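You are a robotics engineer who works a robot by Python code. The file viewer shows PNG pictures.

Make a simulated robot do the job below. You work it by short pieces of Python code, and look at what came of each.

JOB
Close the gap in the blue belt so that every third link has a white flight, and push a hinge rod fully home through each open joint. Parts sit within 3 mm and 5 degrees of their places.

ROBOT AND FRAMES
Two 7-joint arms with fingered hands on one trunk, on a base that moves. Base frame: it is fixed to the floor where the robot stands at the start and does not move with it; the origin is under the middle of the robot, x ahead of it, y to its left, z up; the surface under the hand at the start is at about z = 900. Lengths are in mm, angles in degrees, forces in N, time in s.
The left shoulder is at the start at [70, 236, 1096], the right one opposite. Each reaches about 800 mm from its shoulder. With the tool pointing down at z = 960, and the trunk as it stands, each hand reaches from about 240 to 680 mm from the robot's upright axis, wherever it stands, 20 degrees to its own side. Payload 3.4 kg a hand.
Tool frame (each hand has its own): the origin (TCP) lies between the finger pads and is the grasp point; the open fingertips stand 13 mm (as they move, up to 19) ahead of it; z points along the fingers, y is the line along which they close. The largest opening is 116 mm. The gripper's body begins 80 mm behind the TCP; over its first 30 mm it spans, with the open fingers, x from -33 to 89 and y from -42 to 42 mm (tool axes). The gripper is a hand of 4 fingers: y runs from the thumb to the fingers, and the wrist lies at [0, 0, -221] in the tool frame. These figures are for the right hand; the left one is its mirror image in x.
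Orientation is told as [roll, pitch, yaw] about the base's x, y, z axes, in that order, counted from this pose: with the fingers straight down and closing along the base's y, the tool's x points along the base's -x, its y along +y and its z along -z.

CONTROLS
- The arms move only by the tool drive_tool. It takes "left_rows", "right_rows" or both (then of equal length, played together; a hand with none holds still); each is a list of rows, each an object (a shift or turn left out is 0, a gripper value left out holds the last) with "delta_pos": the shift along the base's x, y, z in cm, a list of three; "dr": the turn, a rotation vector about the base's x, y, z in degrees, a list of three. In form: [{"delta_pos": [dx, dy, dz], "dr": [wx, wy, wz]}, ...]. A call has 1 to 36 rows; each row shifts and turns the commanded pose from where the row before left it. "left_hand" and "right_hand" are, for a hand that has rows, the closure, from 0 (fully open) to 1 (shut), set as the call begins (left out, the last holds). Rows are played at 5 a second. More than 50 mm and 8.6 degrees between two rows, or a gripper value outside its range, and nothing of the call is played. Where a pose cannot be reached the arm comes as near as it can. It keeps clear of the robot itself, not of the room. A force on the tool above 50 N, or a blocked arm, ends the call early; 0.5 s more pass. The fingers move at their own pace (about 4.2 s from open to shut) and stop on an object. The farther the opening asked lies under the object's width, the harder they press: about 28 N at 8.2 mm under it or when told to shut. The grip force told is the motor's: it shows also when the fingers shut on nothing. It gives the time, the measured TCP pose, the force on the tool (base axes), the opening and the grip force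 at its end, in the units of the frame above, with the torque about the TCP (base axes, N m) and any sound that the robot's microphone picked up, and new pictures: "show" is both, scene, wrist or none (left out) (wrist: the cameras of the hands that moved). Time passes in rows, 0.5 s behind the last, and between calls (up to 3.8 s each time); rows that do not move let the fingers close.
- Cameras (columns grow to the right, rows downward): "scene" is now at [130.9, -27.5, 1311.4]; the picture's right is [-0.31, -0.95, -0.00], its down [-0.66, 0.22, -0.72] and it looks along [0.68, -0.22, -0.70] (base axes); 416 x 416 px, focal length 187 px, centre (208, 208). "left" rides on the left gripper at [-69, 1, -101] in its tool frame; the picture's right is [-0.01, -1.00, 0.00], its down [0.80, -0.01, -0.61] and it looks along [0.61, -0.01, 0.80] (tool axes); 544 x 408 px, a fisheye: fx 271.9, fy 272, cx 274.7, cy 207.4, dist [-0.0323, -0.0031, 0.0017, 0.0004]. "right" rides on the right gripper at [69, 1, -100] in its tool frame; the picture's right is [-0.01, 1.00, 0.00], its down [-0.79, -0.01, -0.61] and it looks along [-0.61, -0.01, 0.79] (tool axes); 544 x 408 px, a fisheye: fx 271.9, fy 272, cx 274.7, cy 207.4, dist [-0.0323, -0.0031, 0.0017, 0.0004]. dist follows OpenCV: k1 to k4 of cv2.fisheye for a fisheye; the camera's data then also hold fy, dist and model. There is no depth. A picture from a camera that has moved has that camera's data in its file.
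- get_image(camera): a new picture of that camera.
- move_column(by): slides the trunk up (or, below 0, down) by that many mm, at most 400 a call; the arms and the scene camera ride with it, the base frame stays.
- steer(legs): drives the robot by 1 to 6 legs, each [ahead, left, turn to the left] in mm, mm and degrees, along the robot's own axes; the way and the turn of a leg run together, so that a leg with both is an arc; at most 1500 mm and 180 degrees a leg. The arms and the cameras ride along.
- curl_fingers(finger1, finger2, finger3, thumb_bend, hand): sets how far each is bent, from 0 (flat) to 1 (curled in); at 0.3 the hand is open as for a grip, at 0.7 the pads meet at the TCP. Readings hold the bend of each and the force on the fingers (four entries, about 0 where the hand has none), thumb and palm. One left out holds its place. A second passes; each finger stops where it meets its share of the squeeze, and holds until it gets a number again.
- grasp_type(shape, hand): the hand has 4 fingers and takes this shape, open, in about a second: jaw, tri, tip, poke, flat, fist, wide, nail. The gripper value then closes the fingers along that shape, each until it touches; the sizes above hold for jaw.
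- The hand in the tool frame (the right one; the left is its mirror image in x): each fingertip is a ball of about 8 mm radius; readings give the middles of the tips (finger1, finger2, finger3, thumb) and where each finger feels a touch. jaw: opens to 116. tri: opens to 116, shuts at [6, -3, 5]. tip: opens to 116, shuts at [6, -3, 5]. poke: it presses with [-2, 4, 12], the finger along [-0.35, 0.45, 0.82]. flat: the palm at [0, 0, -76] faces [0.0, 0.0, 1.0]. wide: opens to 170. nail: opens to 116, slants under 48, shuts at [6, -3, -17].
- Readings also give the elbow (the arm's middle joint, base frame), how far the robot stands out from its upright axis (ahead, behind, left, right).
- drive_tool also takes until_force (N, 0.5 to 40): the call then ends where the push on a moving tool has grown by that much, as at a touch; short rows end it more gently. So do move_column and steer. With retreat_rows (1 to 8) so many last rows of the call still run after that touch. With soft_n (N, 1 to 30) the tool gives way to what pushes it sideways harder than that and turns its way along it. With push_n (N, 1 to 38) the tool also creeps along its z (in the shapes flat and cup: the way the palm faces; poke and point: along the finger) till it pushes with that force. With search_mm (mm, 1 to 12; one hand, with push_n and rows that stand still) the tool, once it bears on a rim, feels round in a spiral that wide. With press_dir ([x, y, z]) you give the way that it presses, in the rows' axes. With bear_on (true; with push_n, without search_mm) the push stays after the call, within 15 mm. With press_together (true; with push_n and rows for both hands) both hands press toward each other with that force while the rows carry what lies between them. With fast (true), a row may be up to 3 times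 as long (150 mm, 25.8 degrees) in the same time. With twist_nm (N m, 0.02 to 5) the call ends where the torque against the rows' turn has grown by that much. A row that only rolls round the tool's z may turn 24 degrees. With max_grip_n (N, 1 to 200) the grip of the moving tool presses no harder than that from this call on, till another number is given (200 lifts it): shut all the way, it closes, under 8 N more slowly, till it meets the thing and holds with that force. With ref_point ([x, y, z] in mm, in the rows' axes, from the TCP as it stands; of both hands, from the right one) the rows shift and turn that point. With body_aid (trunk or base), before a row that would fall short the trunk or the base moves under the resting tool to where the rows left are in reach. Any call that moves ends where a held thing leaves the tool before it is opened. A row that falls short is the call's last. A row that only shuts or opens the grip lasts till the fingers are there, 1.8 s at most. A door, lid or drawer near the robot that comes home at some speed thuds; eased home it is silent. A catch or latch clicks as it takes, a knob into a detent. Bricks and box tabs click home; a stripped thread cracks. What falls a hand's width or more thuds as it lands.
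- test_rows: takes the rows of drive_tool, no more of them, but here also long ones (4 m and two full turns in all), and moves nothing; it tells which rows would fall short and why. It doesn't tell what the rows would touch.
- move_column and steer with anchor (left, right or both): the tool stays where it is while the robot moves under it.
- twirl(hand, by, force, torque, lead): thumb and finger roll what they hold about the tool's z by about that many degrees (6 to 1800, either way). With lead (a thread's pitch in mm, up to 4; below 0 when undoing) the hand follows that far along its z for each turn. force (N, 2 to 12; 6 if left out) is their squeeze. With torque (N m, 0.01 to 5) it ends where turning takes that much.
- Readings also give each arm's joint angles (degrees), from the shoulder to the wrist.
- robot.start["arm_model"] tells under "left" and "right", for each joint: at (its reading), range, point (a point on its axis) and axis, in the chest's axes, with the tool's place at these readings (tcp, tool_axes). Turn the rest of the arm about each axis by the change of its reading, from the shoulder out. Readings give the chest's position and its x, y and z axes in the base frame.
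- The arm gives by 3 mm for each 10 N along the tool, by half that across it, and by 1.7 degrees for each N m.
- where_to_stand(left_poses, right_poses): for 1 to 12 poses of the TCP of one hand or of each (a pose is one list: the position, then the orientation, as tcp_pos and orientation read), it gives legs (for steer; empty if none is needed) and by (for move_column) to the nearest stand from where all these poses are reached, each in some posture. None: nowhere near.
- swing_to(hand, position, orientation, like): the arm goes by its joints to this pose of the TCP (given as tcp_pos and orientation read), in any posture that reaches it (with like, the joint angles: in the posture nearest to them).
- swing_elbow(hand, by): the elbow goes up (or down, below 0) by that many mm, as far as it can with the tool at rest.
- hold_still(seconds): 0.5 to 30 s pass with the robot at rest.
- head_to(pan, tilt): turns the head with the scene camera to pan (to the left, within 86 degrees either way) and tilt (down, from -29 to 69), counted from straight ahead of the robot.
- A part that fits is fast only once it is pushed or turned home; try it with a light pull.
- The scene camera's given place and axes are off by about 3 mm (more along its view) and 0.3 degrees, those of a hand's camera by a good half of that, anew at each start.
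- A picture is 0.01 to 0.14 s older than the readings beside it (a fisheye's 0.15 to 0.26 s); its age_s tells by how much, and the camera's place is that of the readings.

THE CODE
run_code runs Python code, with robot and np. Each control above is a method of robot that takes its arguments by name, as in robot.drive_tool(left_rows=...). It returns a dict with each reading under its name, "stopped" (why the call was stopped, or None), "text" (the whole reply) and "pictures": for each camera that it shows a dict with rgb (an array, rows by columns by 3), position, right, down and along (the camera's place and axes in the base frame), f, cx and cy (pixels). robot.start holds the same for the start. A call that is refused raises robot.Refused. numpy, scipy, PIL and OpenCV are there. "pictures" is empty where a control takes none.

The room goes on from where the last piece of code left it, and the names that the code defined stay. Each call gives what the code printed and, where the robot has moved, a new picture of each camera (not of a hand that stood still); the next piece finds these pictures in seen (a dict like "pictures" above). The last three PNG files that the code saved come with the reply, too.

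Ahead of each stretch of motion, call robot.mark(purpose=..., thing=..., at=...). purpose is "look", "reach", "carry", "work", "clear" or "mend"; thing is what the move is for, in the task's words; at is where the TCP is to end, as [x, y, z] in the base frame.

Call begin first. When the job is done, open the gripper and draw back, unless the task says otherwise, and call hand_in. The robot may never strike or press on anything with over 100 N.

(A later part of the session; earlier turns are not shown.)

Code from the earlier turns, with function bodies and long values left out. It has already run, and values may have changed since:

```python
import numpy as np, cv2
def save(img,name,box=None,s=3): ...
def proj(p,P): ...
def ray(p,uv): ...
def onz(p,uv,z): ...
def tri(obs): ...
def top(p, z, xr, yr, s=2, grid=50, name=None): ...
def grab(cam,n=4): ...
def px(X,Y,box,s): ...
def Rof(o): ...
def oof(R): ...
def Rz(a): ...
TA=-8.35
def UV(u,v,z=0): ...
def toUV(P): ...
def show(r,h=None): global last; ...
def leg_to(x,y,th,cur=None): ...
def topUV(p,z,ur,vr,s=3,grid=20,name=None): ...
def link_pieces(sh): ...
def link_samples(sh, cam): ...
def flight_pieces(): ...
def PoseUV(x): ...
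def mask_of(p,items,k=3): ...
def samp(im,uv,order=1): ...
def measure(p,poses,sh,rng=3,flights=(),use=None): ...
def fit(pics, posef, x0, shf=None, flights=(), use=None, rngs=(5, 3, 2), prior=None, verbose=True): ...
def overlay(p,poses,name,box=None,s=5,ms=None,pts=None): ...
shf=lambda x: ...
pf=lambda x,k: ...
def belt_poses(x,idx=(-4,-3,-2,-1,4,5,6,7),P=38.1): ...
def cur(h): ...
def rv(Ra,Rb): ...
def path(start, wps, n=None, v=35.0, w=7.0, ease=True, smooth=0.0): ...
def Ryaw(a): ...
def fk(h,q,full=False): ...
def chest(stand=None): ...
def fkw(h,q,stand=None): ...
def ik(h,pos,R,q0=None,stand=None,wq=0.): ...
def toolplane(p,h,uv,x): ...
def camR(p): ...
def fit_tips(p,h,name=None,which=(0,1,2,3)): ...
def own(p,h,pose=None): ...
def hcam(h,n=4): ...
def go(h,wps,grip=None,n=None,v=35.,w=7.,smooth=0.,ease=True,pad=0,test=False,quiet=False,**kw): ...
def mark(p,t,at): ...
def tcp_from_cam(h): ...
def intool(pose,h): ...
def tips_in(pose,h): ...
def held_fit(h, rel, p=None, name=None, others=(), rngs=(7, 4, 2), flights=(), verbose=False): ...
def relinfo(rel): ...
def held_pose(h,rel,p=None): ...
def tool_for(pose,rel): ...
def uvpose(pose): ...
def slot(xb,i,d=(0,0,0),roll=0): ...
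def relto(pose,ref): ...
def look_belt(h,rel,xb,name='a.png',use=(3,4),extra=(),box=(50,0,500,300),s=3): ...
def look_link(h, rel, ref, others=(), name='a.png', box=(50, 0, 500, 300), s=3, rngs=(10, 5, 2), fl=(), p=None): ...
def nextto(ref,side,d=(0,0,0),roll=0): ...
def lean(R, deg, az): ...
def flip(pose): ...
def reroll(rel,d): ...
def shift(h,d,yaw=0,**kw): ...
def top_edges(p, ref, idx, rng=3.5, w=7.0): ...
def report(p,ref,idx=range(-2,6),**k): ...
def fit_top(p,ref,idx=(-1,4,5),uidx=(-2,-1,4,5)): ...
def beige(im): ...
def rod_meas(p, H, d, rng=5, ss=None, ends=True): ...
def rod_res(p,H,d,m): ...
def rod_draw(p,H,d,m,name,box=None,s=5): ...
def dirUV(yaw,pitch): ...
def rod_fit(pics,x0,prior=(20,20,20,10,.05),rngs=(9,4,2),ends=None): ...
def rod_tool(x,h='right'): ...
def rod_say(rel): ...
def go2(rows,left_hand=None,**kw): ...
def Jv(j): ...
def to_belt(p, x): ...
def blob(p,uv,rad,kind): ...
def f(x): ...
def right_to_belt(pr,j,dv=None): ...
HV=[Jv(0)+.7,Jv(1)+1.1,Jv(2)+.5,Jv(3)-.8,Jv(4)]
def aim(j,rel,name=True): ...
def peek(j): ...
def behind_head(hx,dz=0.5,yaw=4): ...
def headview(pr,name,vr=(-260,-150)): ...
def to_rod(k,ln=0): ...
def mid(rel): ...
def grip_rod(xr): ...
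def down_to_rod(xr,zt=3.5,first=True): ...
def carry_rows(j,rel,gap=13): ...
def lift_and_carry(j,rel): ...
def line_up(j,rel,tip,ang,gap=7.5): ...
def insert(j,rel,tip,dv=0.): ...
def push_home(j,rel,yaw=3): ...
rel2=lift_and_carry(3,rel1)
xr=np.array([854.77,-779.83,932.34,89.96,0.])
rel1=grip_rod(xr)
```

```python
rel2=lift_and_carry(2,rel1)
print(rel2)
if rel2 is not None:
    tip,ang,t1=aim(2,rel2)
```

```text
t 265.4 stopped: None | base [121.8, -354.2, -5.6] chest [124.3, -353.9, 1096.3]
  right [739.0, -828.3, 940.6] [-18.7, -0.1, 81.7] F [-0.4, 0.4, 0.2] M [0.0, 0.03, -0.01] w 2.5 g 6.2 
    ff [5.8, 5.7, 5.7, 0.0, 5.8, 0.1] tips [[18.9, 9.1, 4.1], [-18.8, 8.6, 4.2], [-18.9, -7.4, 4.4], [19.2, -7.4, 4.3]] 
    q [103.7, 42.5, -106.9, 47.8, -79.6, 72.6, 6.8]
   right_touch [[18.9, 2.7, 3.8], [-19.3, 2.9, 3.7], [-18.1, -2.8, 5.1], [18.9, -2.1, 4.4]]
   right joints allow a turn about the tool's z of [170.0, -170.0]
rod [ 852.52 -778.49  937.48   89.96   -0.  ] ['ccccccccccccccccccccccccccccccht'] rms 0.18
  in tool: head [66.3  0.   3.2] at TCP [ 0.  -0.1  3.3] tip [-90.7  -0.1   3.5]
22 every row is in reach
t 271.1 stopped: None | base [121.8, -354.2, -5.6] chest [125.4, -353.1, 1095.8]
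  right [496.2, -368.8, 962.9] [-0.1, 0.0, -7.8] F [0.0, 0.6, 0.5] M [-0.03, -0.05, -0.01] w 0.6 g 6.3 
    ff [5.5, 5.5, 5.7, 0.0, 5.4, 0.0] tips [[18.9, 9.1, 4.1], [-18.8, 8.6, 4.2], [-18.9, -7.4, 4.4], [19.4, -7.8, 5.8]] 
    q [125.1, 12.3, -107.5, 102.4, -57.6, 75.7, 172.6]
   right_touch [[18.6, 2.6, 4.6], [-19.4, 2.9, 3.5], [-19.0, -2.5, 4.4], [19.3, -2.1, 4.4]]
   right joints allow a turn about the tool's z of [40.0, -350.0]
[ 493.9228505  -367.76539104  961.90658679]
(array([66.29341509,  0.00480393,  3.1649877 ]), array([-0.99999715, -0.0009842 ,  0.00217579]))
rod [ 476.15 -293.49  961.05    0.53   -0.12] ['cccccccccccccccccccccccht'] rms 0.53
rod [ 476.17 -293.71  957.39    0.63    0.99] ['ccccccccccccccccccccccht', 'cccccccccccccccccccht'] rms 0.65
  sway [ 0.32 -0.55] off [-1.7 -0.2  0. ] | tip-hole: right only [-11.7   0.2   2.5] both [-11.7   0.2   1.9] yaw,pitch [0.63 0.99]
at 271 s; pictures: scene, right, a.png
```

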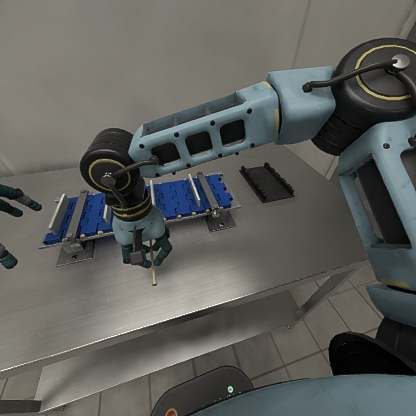

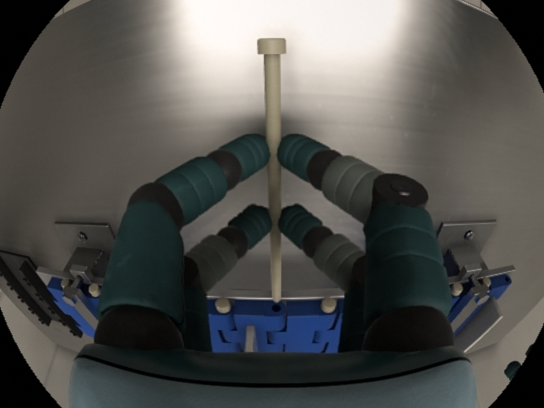

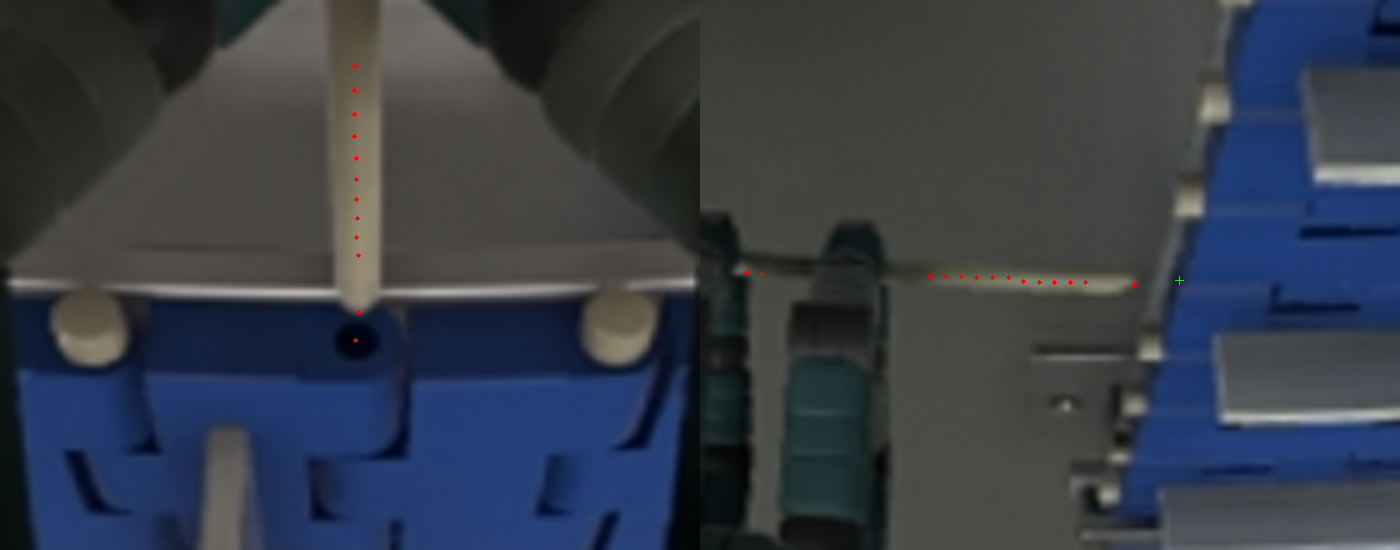

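```python
tip,ang,t1=line_up(2,rel2,tip,ang)
print(tip,ang)
if max(abs(tip[1]),abs(tip[2]))<1.8: pr=insert(2,rel2,tip)
```

```text
t 272.1 stopped: None | base [121.8, -354.2, -5.6] chest [125.4, -353.1, 1095.8]
  right [500.4, -369.2, 960.8] [-0.2, 0.1, -8.4] F [0.3, 0.1, -0.7] M [0.03, 0.03, 0.0] w 1.7 g 6.3 
    ff [5.6, 5.6, 5.6, 0.1, 5.7, 0.1] tips [[18.9, 9.1, 4.1], [-18.8, 8.6, 4.2], [-18.9, -7.4, 4.4], [19.4, -7.8, 5.8]] 
    q [124.7, 12.1, -107.9, 101.5, -57.7, 75.8, 172.4]
   right_touch [[18.7, 2.6, 4.1], [-19.6, 3.0, 3.6], [-18.4, -3.4, 3.4], [18.9, -2.9, 4.0]]
   right joints allow a turn about the tool's z of [40.0, -350.0]
rod [ 480.71 -291.9   958.21   -0.29   -0.22] ['cccccccccccccccccccccccht'] rms 0.61
rod [ 480.81 -292.01  956.53   -0.21    0.28] ['ccccccccccccccccccccccht', 'cccccccccccccccccccccht'] rms 1.74
  sway [ 0.28 -0.37] off [-1.4  0.2  0. ] | tip-hole: right only [-7.1 -0.5 -0.6] both [-7.  -0.4 -0.9] yaw,pitch [-0.21  0.28]
[-6.991369   -0.40036178 -0.89683496] [-0.21463109  0.2837854 ]
t 275.4 stopped: None | base [121.8, -354.2, -5.6] chest [125.6, -353.1, 1095.8]
  right [563.8, -377.9, 962.1] [-0.2, 0.2, -8.4] F [-0.3, 0.9, -0.2] M [0.01, 0.01, -0.04] w 1.7 g 5.9 
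    ff [5.7, 5.8, 5.6, 0.0, 5.6, 0.1] tips [[18.9, 9.1, 4.1], [-18.8, 8.6, 4.2], [-18.9, -7.4, 4.4], [19.4, -7.8, 5.8]] 
    q [120.4, 9.3, -109.6, 87.0, -58.8, 79.4, 162.0]
   right_touch [[18.1, 3.6, 3.5], [-19.2, 3.3, 4.2], [-19.3, -2.9, 3.8], [19.2, -2.9, 5.3]]
   right joints allow a turn about the tool's z of [40.0, -340.0]
moved [64.   0.6  1.3] of 63.7
at 275 s; pictures: scene, right, a.png, b.png
```

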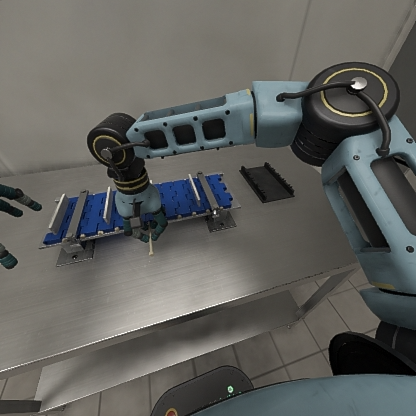

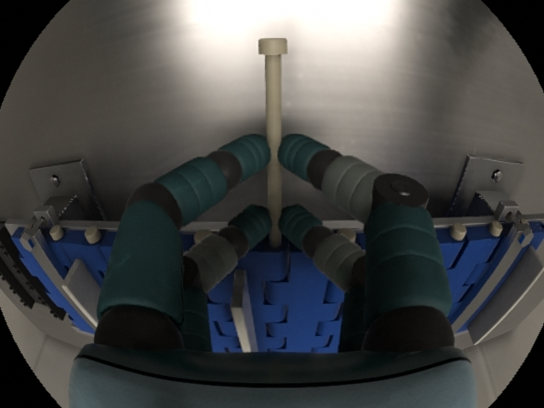

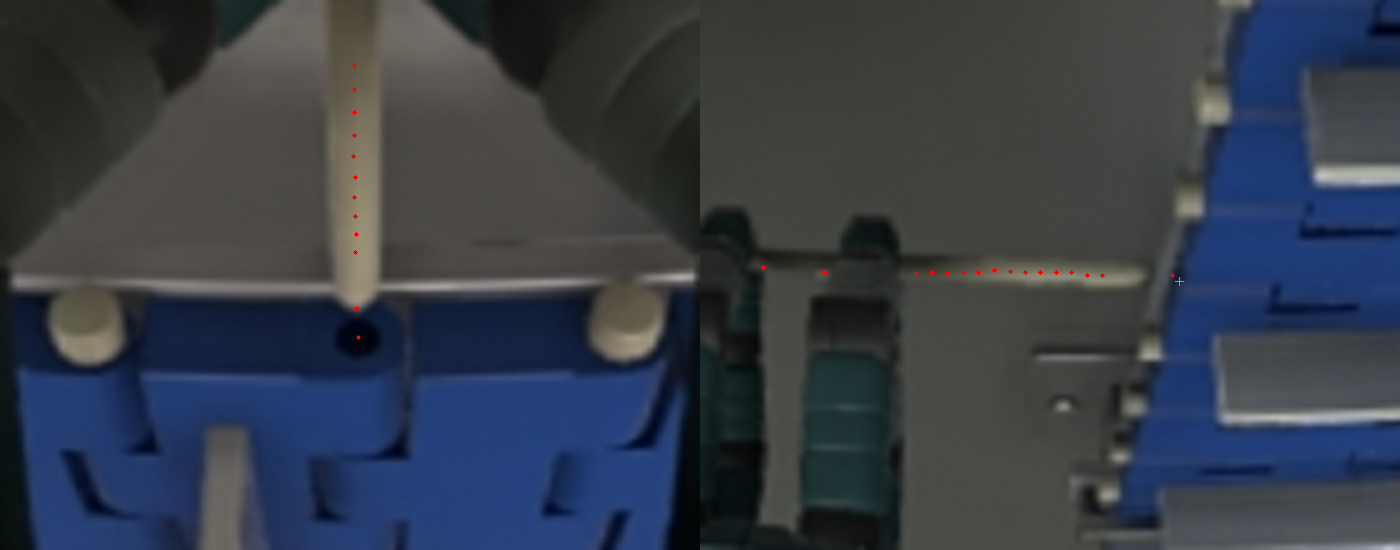

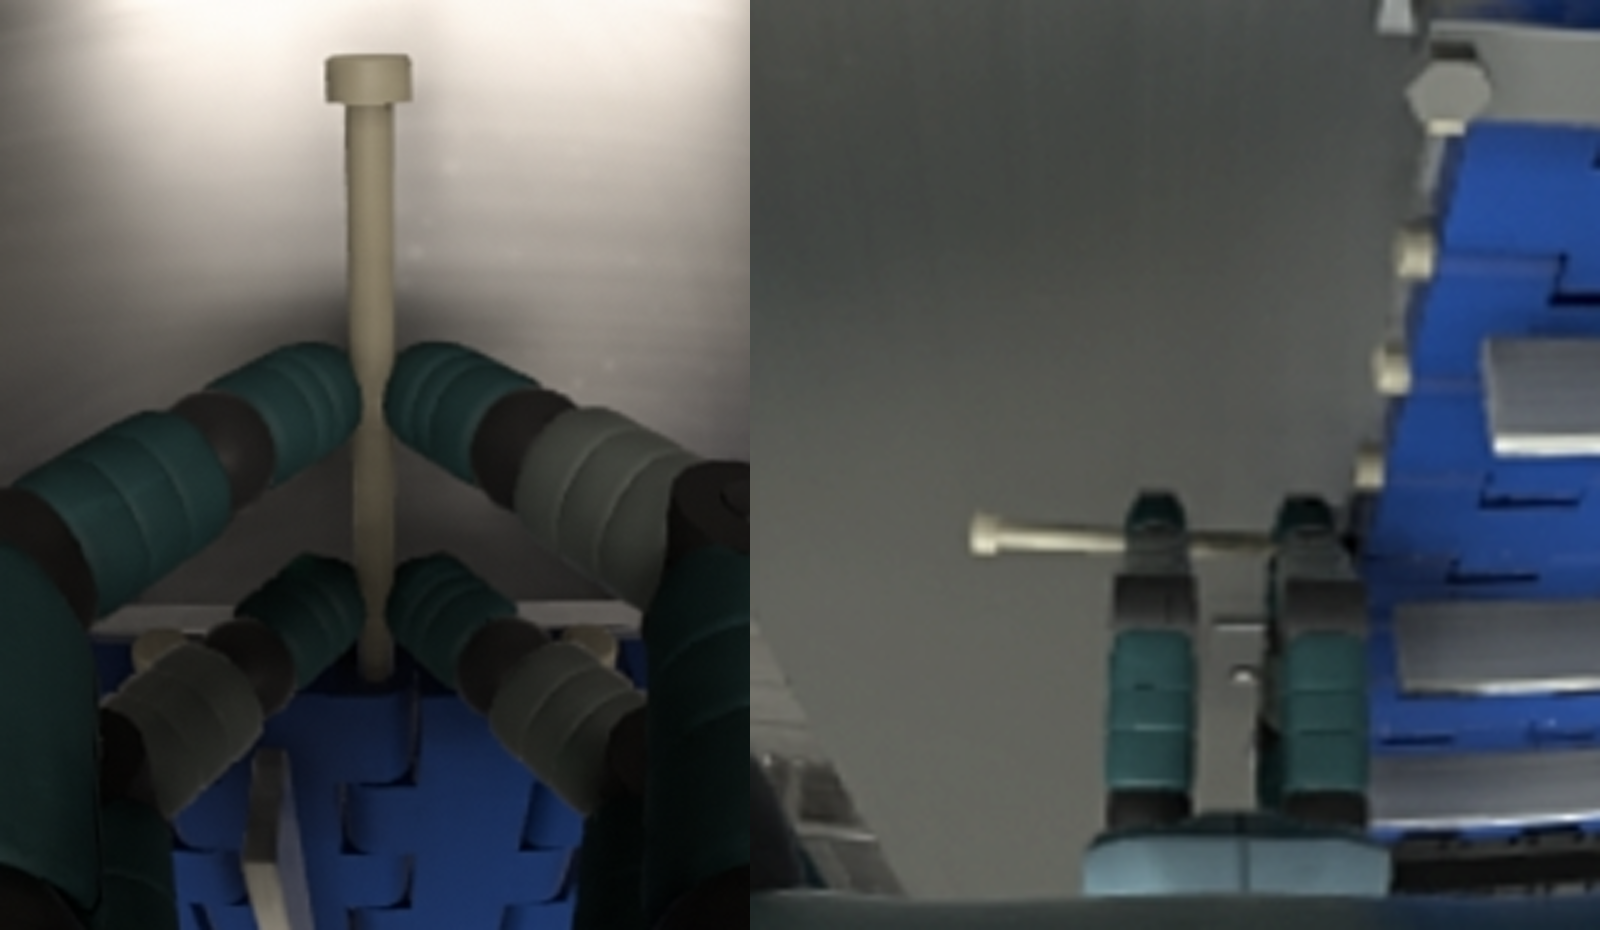

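```python
push_home(2,rel2)
```

```text
every row is in reach
t 278.6 stopped: None | base [121.8, -354.2, -5.6] chest [125.2, -353.1, 1095.7]
  right [464.0, -365.7, 957.9] [0.1, -0.1, -5.7] F [0.0, -0.3, -1.9] M [0.0, 0.01, 0.0] w 18.3 g 0.0 
    ff [0.0, 0.0, 0.1, 0.1, 0.0, 0.0] tips [[18.6, 17.7, 4.3], [-18.4, 18.3, 5.1], [-19.3, -17.3, 5.1], [19.1, -18.1, 4.5]] 
    q [131.4, 11.4, -110.6, 108.6, -52.9, 69.9, 172.7]
   right joints allow a turn about the tool's z of [40.0, -350.0]
rod [ 544.16 -294.51  955.46    0.64    0.  ] ['cccccccccccccccccccccccc'] rms 0.35
head offset -0.3, at the belt 0.7
t 285.5 stopped: stopped in row 28 (right hand): the force on the tool changed by as much as was asked; the commanded pose now lies on the row's line, as far along as the tool got | base [121.7, -354.2, -5.6] chest [122.5, -351.8, 1095.2]
  right [566.9, -377.6, 959.8] [-0.1, 0.6, -8.3] F [-6.5, 1.5, 0.4] M [-0.03, 0.0, -0.02] w 0.5 g 3.0 
    ff [0.1, 0.1, 8.1, 0.0, 0.0, 0.0] tips [[18.5, 6.7, 4.3], [-19.5, 8.2, 4.1], [-19.3, -4.3, 4.3], [18.8, -5.9, 3.6]] 
    q [125.4, 6.0, -116.8, 85.1, -51.0, 75.0, 157.3]
   right_touch [None, None, [-22.6, -3.1, 3.1], None]
   right joints allow a turn about the tool's z of [40.0, -340.0]
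   stopped in row 28 (right hand) the force on the tool changed by as much as was asked; the commanded pose now lies on the row's line, as far along as the tool got
moved [103.5   3.2   1.9] TCP U 615.7
at 285 s; pictures: scene, right, c.png, b.png, a.png
```

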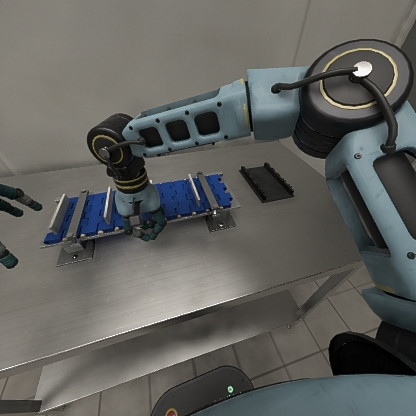

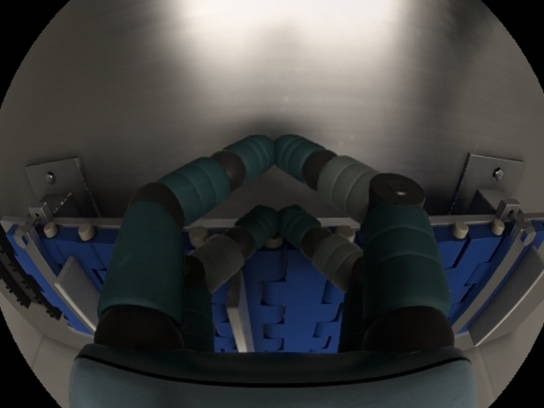

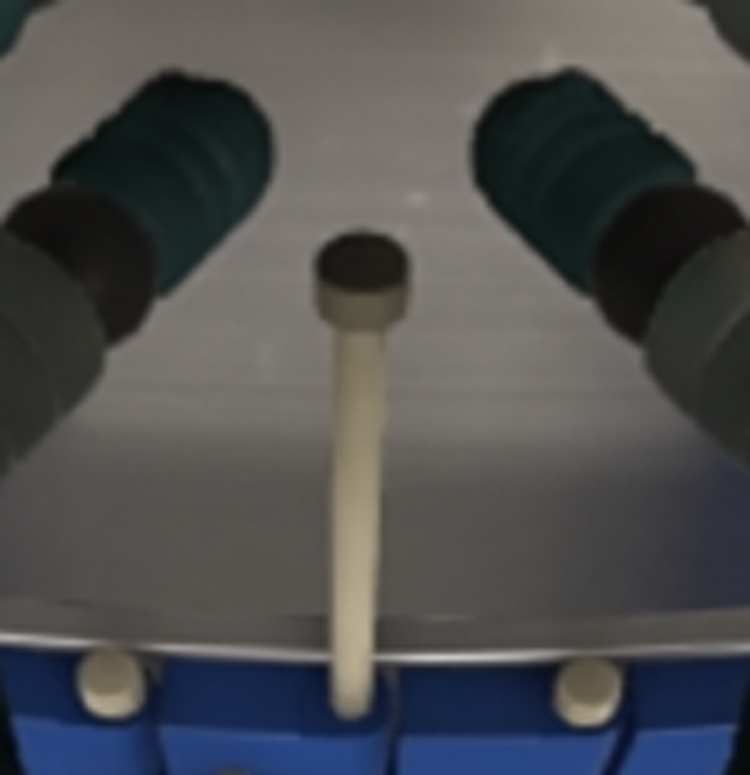

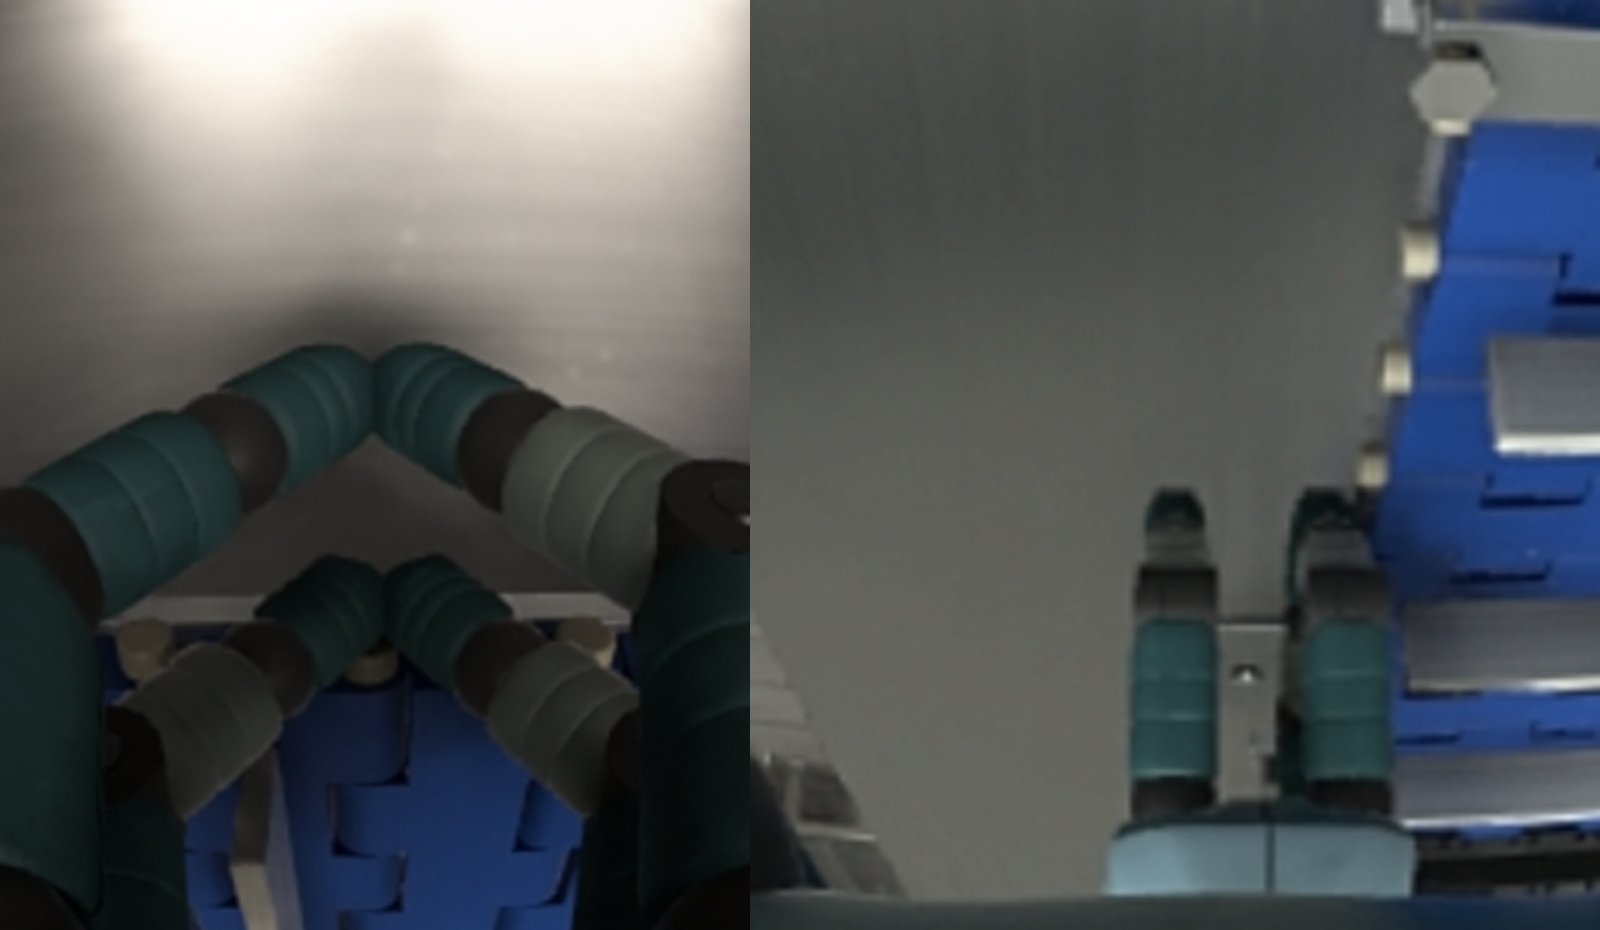

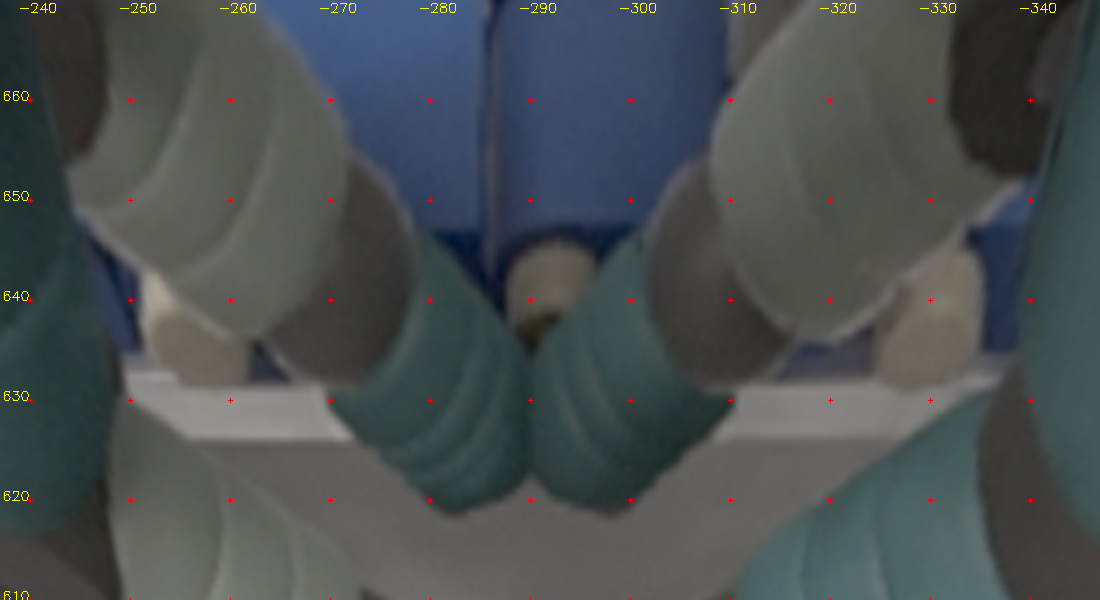

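```python
import inspect
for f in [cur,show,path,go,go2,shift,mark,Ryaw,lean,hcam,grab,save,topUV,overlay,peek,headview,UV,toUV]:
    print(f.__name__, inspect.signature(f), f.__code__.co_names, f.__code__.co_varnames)
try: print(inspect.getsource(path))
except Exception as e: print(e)
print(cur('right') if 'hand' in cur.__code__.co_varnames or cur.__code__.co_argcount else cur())
```

```text
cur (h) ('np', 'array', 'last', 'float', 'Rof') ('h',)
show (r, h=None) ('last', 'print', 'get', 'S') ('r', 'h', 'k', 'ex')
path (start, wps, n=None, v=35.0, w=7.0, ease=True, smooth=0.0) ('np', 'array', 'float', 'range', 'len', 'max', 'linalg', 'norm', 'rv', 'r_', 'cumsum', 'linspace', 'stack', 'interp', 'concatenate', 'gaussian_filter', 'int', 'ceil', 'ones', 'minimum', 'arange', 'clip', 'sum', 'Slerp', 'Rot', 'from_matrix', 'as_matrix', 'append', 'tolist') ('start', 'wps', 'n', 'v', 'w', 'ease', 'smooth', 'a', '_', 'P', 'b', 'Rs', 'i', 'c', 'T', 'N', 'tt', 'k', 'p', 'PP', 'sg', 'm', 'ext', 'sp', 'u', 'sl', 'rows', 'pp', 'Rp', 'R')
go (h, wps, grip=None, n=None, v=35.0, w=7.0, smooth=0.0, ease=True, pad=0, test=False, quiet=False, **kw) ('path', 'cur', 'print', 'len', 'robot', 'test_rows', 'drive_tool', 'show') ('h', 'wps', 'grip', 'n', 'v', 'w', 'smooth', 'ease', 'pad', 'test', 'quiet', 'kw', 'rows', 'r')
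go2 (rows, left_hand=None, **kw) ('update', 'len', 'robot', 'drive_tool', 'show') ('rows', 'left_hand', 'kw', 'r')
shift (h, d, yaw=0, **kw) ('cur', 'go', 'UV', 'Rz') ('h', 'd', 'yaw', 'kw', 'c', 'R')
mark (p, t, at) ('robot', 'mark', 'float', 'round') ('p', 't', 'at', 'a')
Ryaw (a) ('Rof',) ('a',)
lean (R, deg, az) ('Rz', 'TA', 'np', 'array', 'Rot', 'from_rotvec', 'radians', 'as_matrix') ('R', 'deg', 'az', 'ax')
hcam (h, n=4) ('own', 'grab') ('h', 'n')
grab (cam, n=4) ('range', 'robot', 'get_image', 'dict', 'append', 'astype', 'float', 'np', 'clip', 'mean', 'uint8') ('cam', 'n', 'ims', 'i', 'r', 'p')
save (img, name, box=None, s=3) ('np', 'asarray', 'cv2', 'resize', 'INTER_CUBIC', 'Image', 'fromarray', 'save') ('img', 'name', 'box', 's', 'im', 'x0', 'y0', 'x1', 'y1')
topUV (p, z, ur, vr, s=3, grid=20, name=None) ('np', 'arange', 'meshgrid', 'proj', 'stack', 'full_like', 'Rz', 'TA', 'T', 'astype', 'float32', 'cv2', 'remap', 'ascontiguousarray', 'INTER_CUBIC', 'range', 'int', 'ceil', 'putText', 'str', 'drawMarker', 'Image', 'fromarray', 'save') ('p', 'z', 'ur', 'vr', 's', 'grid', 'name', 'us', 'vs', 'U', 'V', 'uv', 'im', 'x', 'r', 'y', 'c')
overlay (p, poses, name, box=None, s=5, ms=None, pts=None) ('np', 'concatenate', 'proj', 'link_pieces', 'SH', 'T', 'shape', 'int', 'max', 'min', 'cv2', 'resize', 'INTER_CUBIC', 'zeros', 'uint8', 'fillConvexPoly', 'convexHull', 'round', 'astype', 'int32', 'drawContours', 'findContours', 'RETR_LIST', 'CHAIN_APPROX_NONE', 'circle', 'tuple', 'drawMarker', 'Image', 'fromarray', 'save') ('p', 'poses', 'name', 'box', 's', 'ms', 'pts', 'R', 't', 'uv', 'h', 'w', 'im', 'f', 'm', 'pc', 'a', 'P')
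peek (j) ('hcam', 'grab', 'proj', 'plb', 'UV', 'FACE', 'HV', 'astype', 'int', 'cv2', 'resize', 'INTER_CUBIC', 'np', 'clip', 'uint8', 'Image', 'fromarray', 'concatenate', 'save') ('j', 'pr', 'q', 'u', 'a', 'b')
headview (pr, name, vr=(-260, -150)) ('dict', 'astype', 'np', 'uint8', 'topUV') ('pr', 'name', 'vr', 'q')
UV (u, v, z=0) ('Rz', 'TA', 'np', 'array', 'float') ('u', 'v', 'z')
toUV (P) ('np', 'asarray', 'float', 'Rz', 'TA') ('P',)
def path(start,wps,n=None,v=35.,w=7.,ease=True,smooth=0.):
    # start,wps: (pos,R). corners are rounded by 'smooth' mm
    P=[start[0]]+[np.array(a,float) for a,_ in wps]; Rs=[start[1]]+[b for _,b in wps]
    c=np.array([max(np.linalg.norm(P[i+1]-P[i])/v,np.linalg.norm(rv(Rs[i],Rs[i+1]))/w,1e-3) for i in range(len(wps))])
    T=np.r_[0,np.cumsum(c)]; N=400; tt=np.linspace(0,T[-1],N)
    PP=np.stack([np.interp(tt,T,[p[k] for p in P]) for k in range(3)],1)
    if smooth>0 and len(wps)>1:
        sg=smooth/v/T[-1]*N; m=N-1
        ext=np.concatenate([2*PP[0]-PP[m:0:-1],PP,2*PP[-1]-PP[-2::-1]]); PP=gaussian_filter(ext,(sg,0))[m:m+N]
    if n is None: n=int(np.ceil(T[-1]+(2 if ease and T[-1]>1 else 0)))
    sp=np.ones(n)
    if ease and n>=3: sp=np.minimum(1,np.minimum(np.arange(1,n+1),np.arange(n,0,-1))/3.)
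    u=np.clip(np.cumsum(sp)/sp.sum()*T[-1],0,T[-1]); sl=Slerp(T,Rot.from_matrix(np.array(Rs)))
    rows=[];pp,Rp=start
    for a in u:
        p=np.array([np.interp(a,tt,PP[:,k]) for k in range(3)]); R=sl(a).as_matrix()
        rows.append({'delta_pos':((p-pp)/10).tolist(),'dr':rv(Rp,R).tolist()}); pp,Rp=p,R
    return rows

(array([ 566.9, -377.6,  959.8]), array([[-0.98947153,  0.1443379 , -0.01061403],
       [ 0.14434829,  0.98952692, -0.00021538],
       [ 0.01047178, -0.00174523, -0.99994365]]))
at 285 s; pictures: none, as the robot has not moved
```

```python
c,R=cur('right'); u=toUV(c); print(u)
end=UV(535,-310,1050)
wps=[(UV(u[0]-35,u[1],u[2]+3),Ryaw(TA+1)),(end,Ryaw(TA+14))]
rows=path((c,R),wps,v=25.,smooth=10.)
t=robot.test_rows(right_rows=rows); print(len(rows),t['text'][:300])
if 'every row is in reach' in t['text']:
    mark('clear','hinge rod',end)
    r=robot.drive_tool(right_rows=rows,right_hand=0.0); show(r,'right')
```

```text
[ 615.72548868 -291.27219673  959.8       ]
8 every row is in reach
right fingertips at the last pose, as now bent (base frame): [[467.0, -380.0, 1046.0], [504.0, -375.0, 1046.0], [506.0, -388.0, 1046.0], [468.0, -393.0, 1046.0]]
t 287.6 stopped: None | base [121.8, -354.2, -5.6] chest [124.4, -352.7, 1095.8]
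  right [487.4, -384.5, 1050.2] [-0.3, -0.5, 5.9] F [0.8, -1.0, -0.4] M [0.03, -0.05, 0.01] w 115.4 g 0.0 
    ff [0.1, 0.1, 0.0, 0.1, 0.0, 0.0] tips [[19.2, 66.3, 5.1], [-19.3, 65.4, 4.1], [-18.4, -66.8, 5.1], [19.4, -65.9, 5.2]] 
    q [137.1, 15.3, -106.3, 99.3, -46.2, 83.1, 152.7]
   right joints allow a turn about the tool's z of [50.0, -340.0]
at 288 s; pictures: scene, right
```

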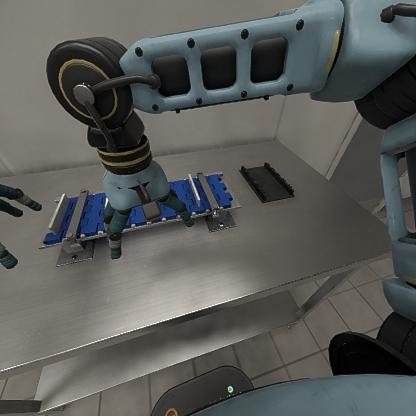

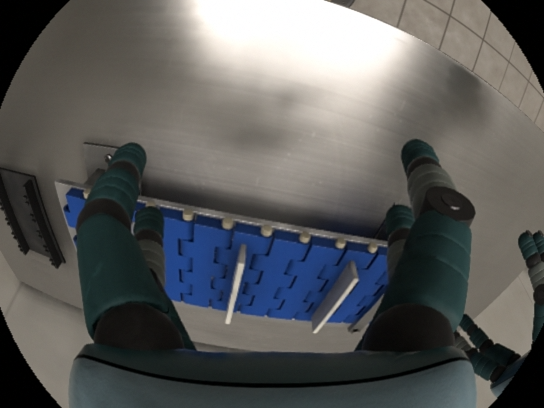

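```python
pr=hcam('right',8); pl_=grab('left',8)
topUV(pr,958.2,(610,830),(-440,-140),s=4,grid=20,name='a.png')
save(pr['rgb'],'b.png',box=(150,190,410,340),s=6)
save(pl_['rgb'],'c.png',s=3)
print(HV)
```

```text
[np.float64(-215.8), np.float64(-253.5), np.float64(-292.2), np.float64(-331.6), np.float64(-368.9)]
at 288 s; pictures: a.png, b.png, c.png
```

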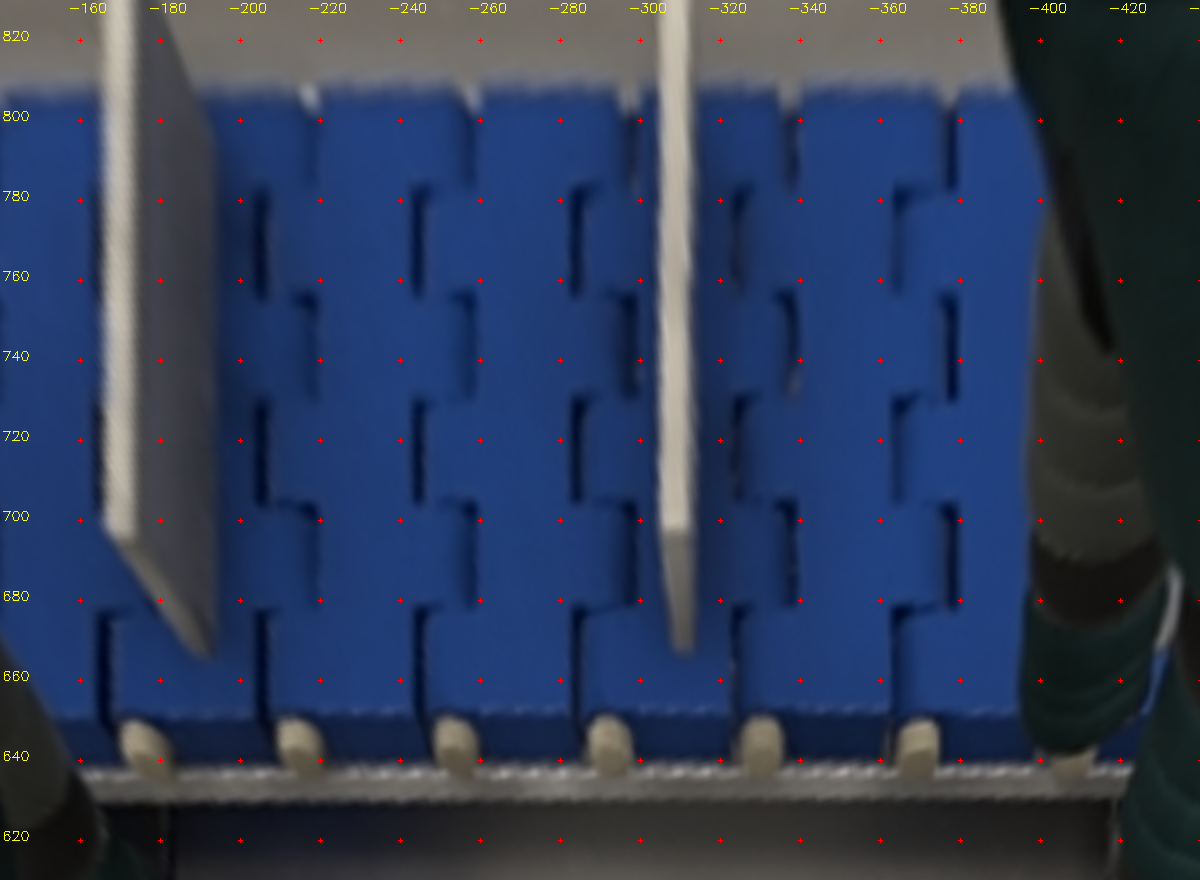

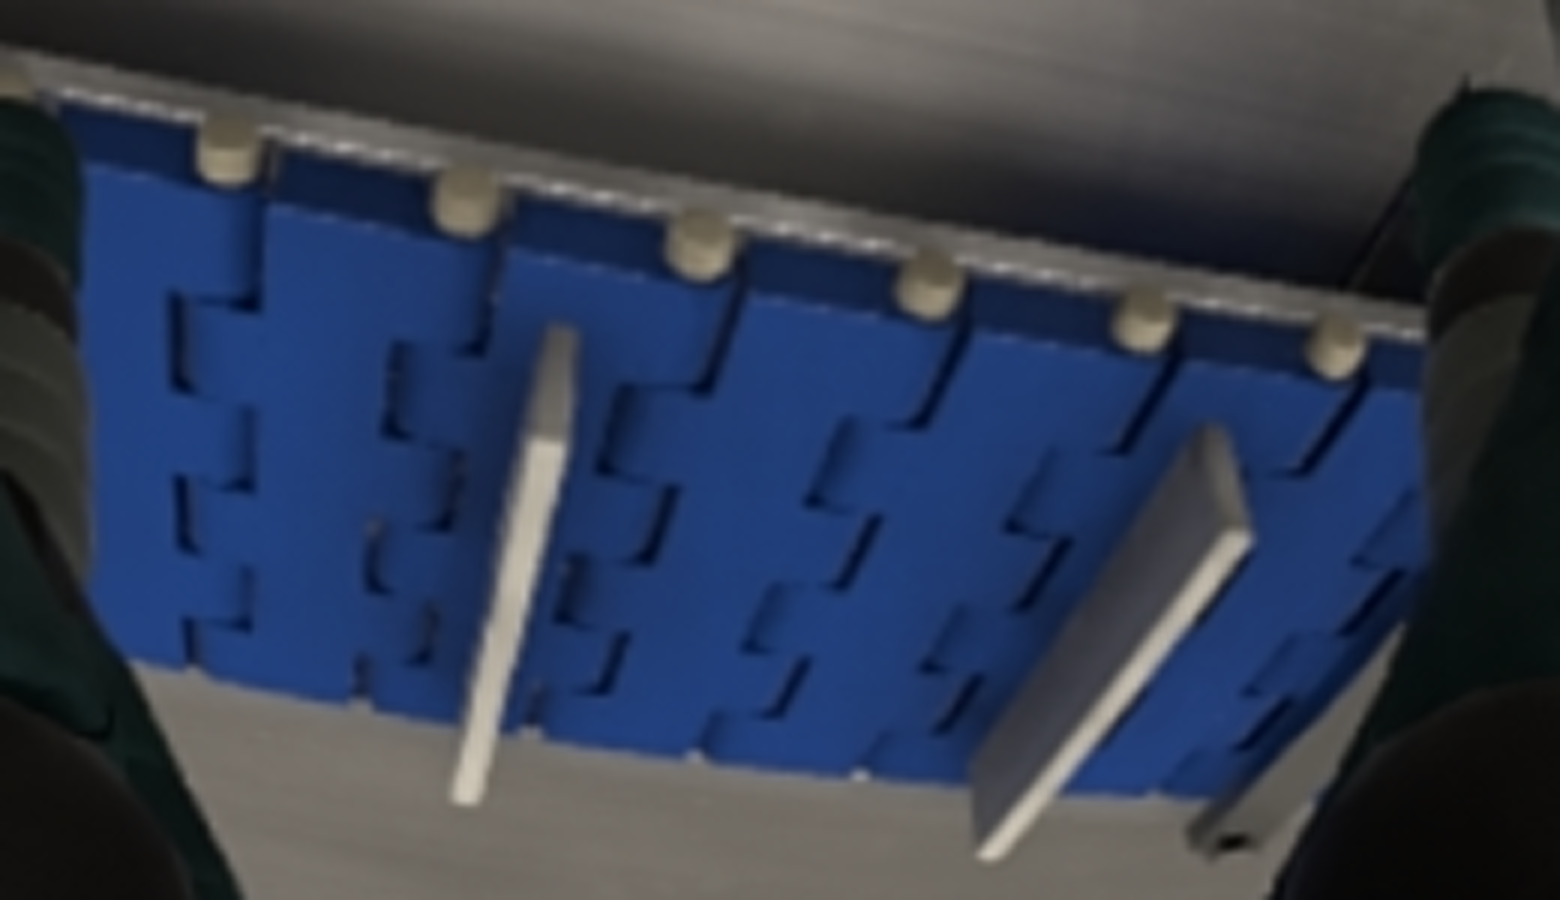

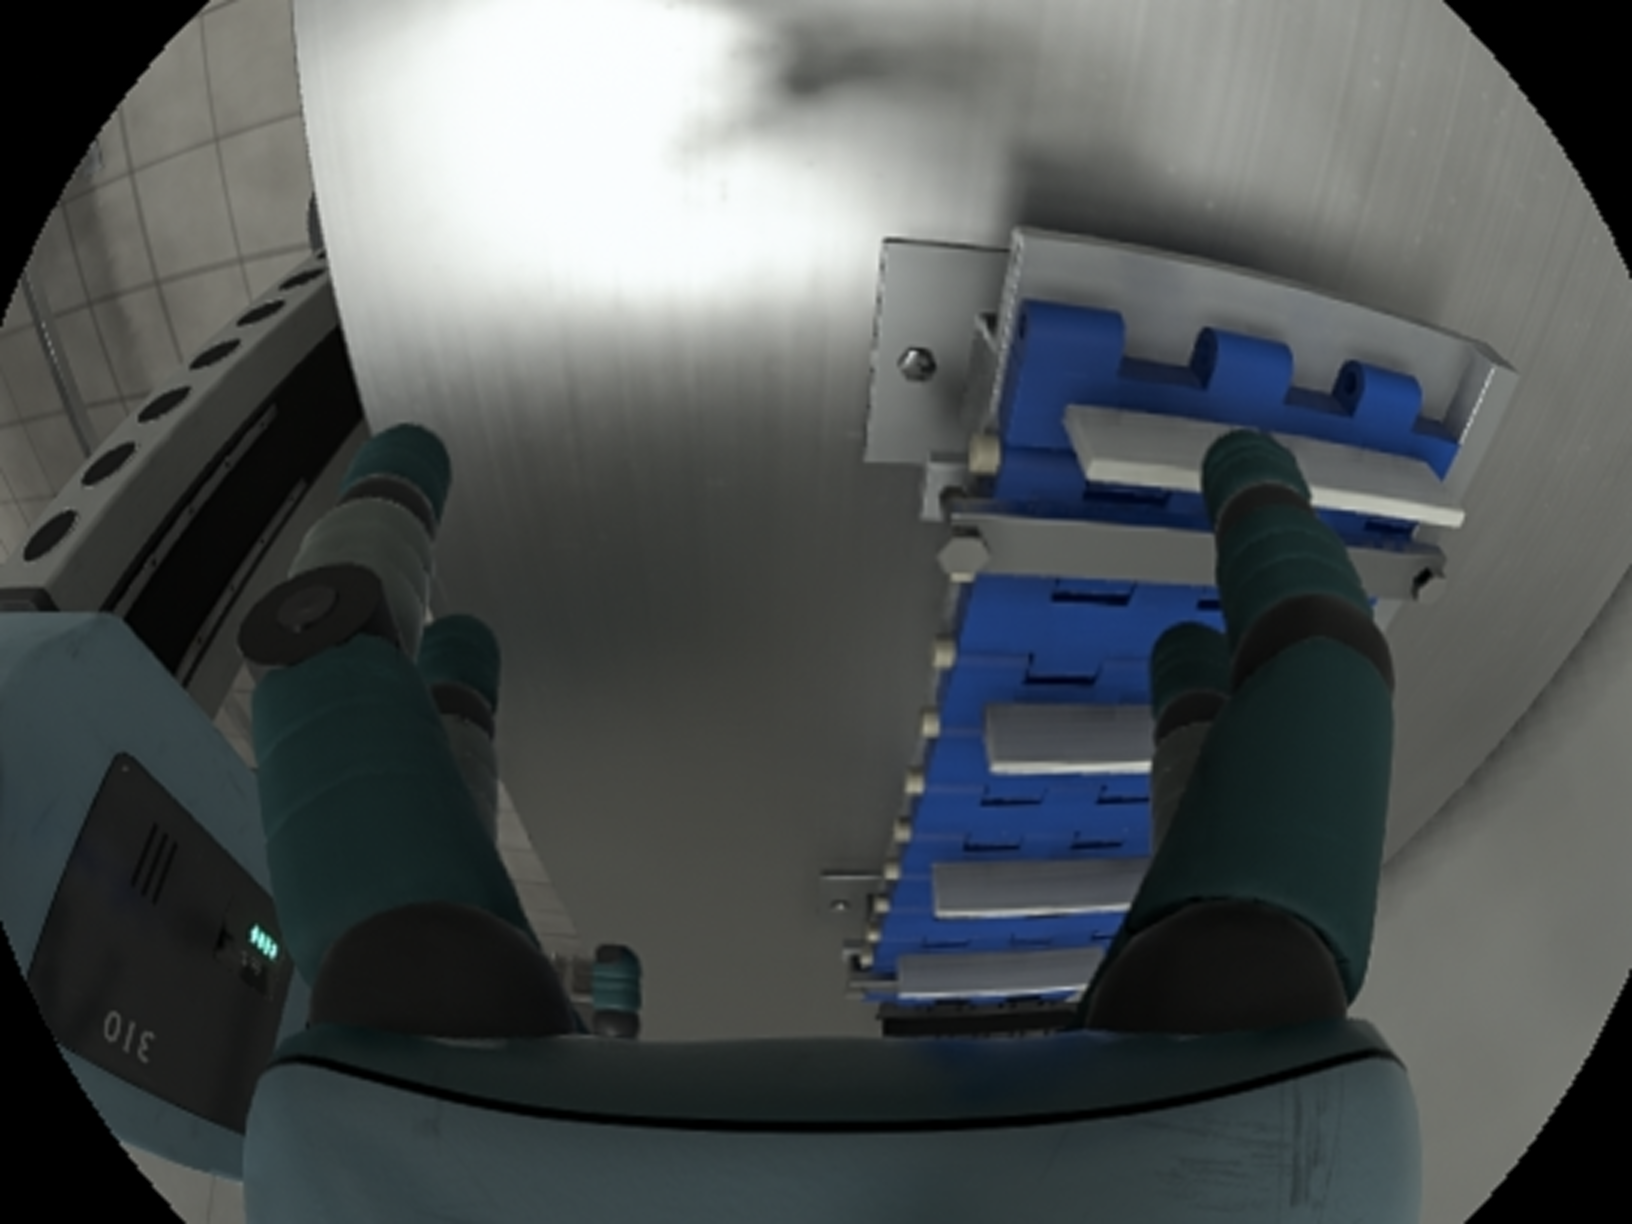

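Request:
hand_in()

```text
Handed in.
```

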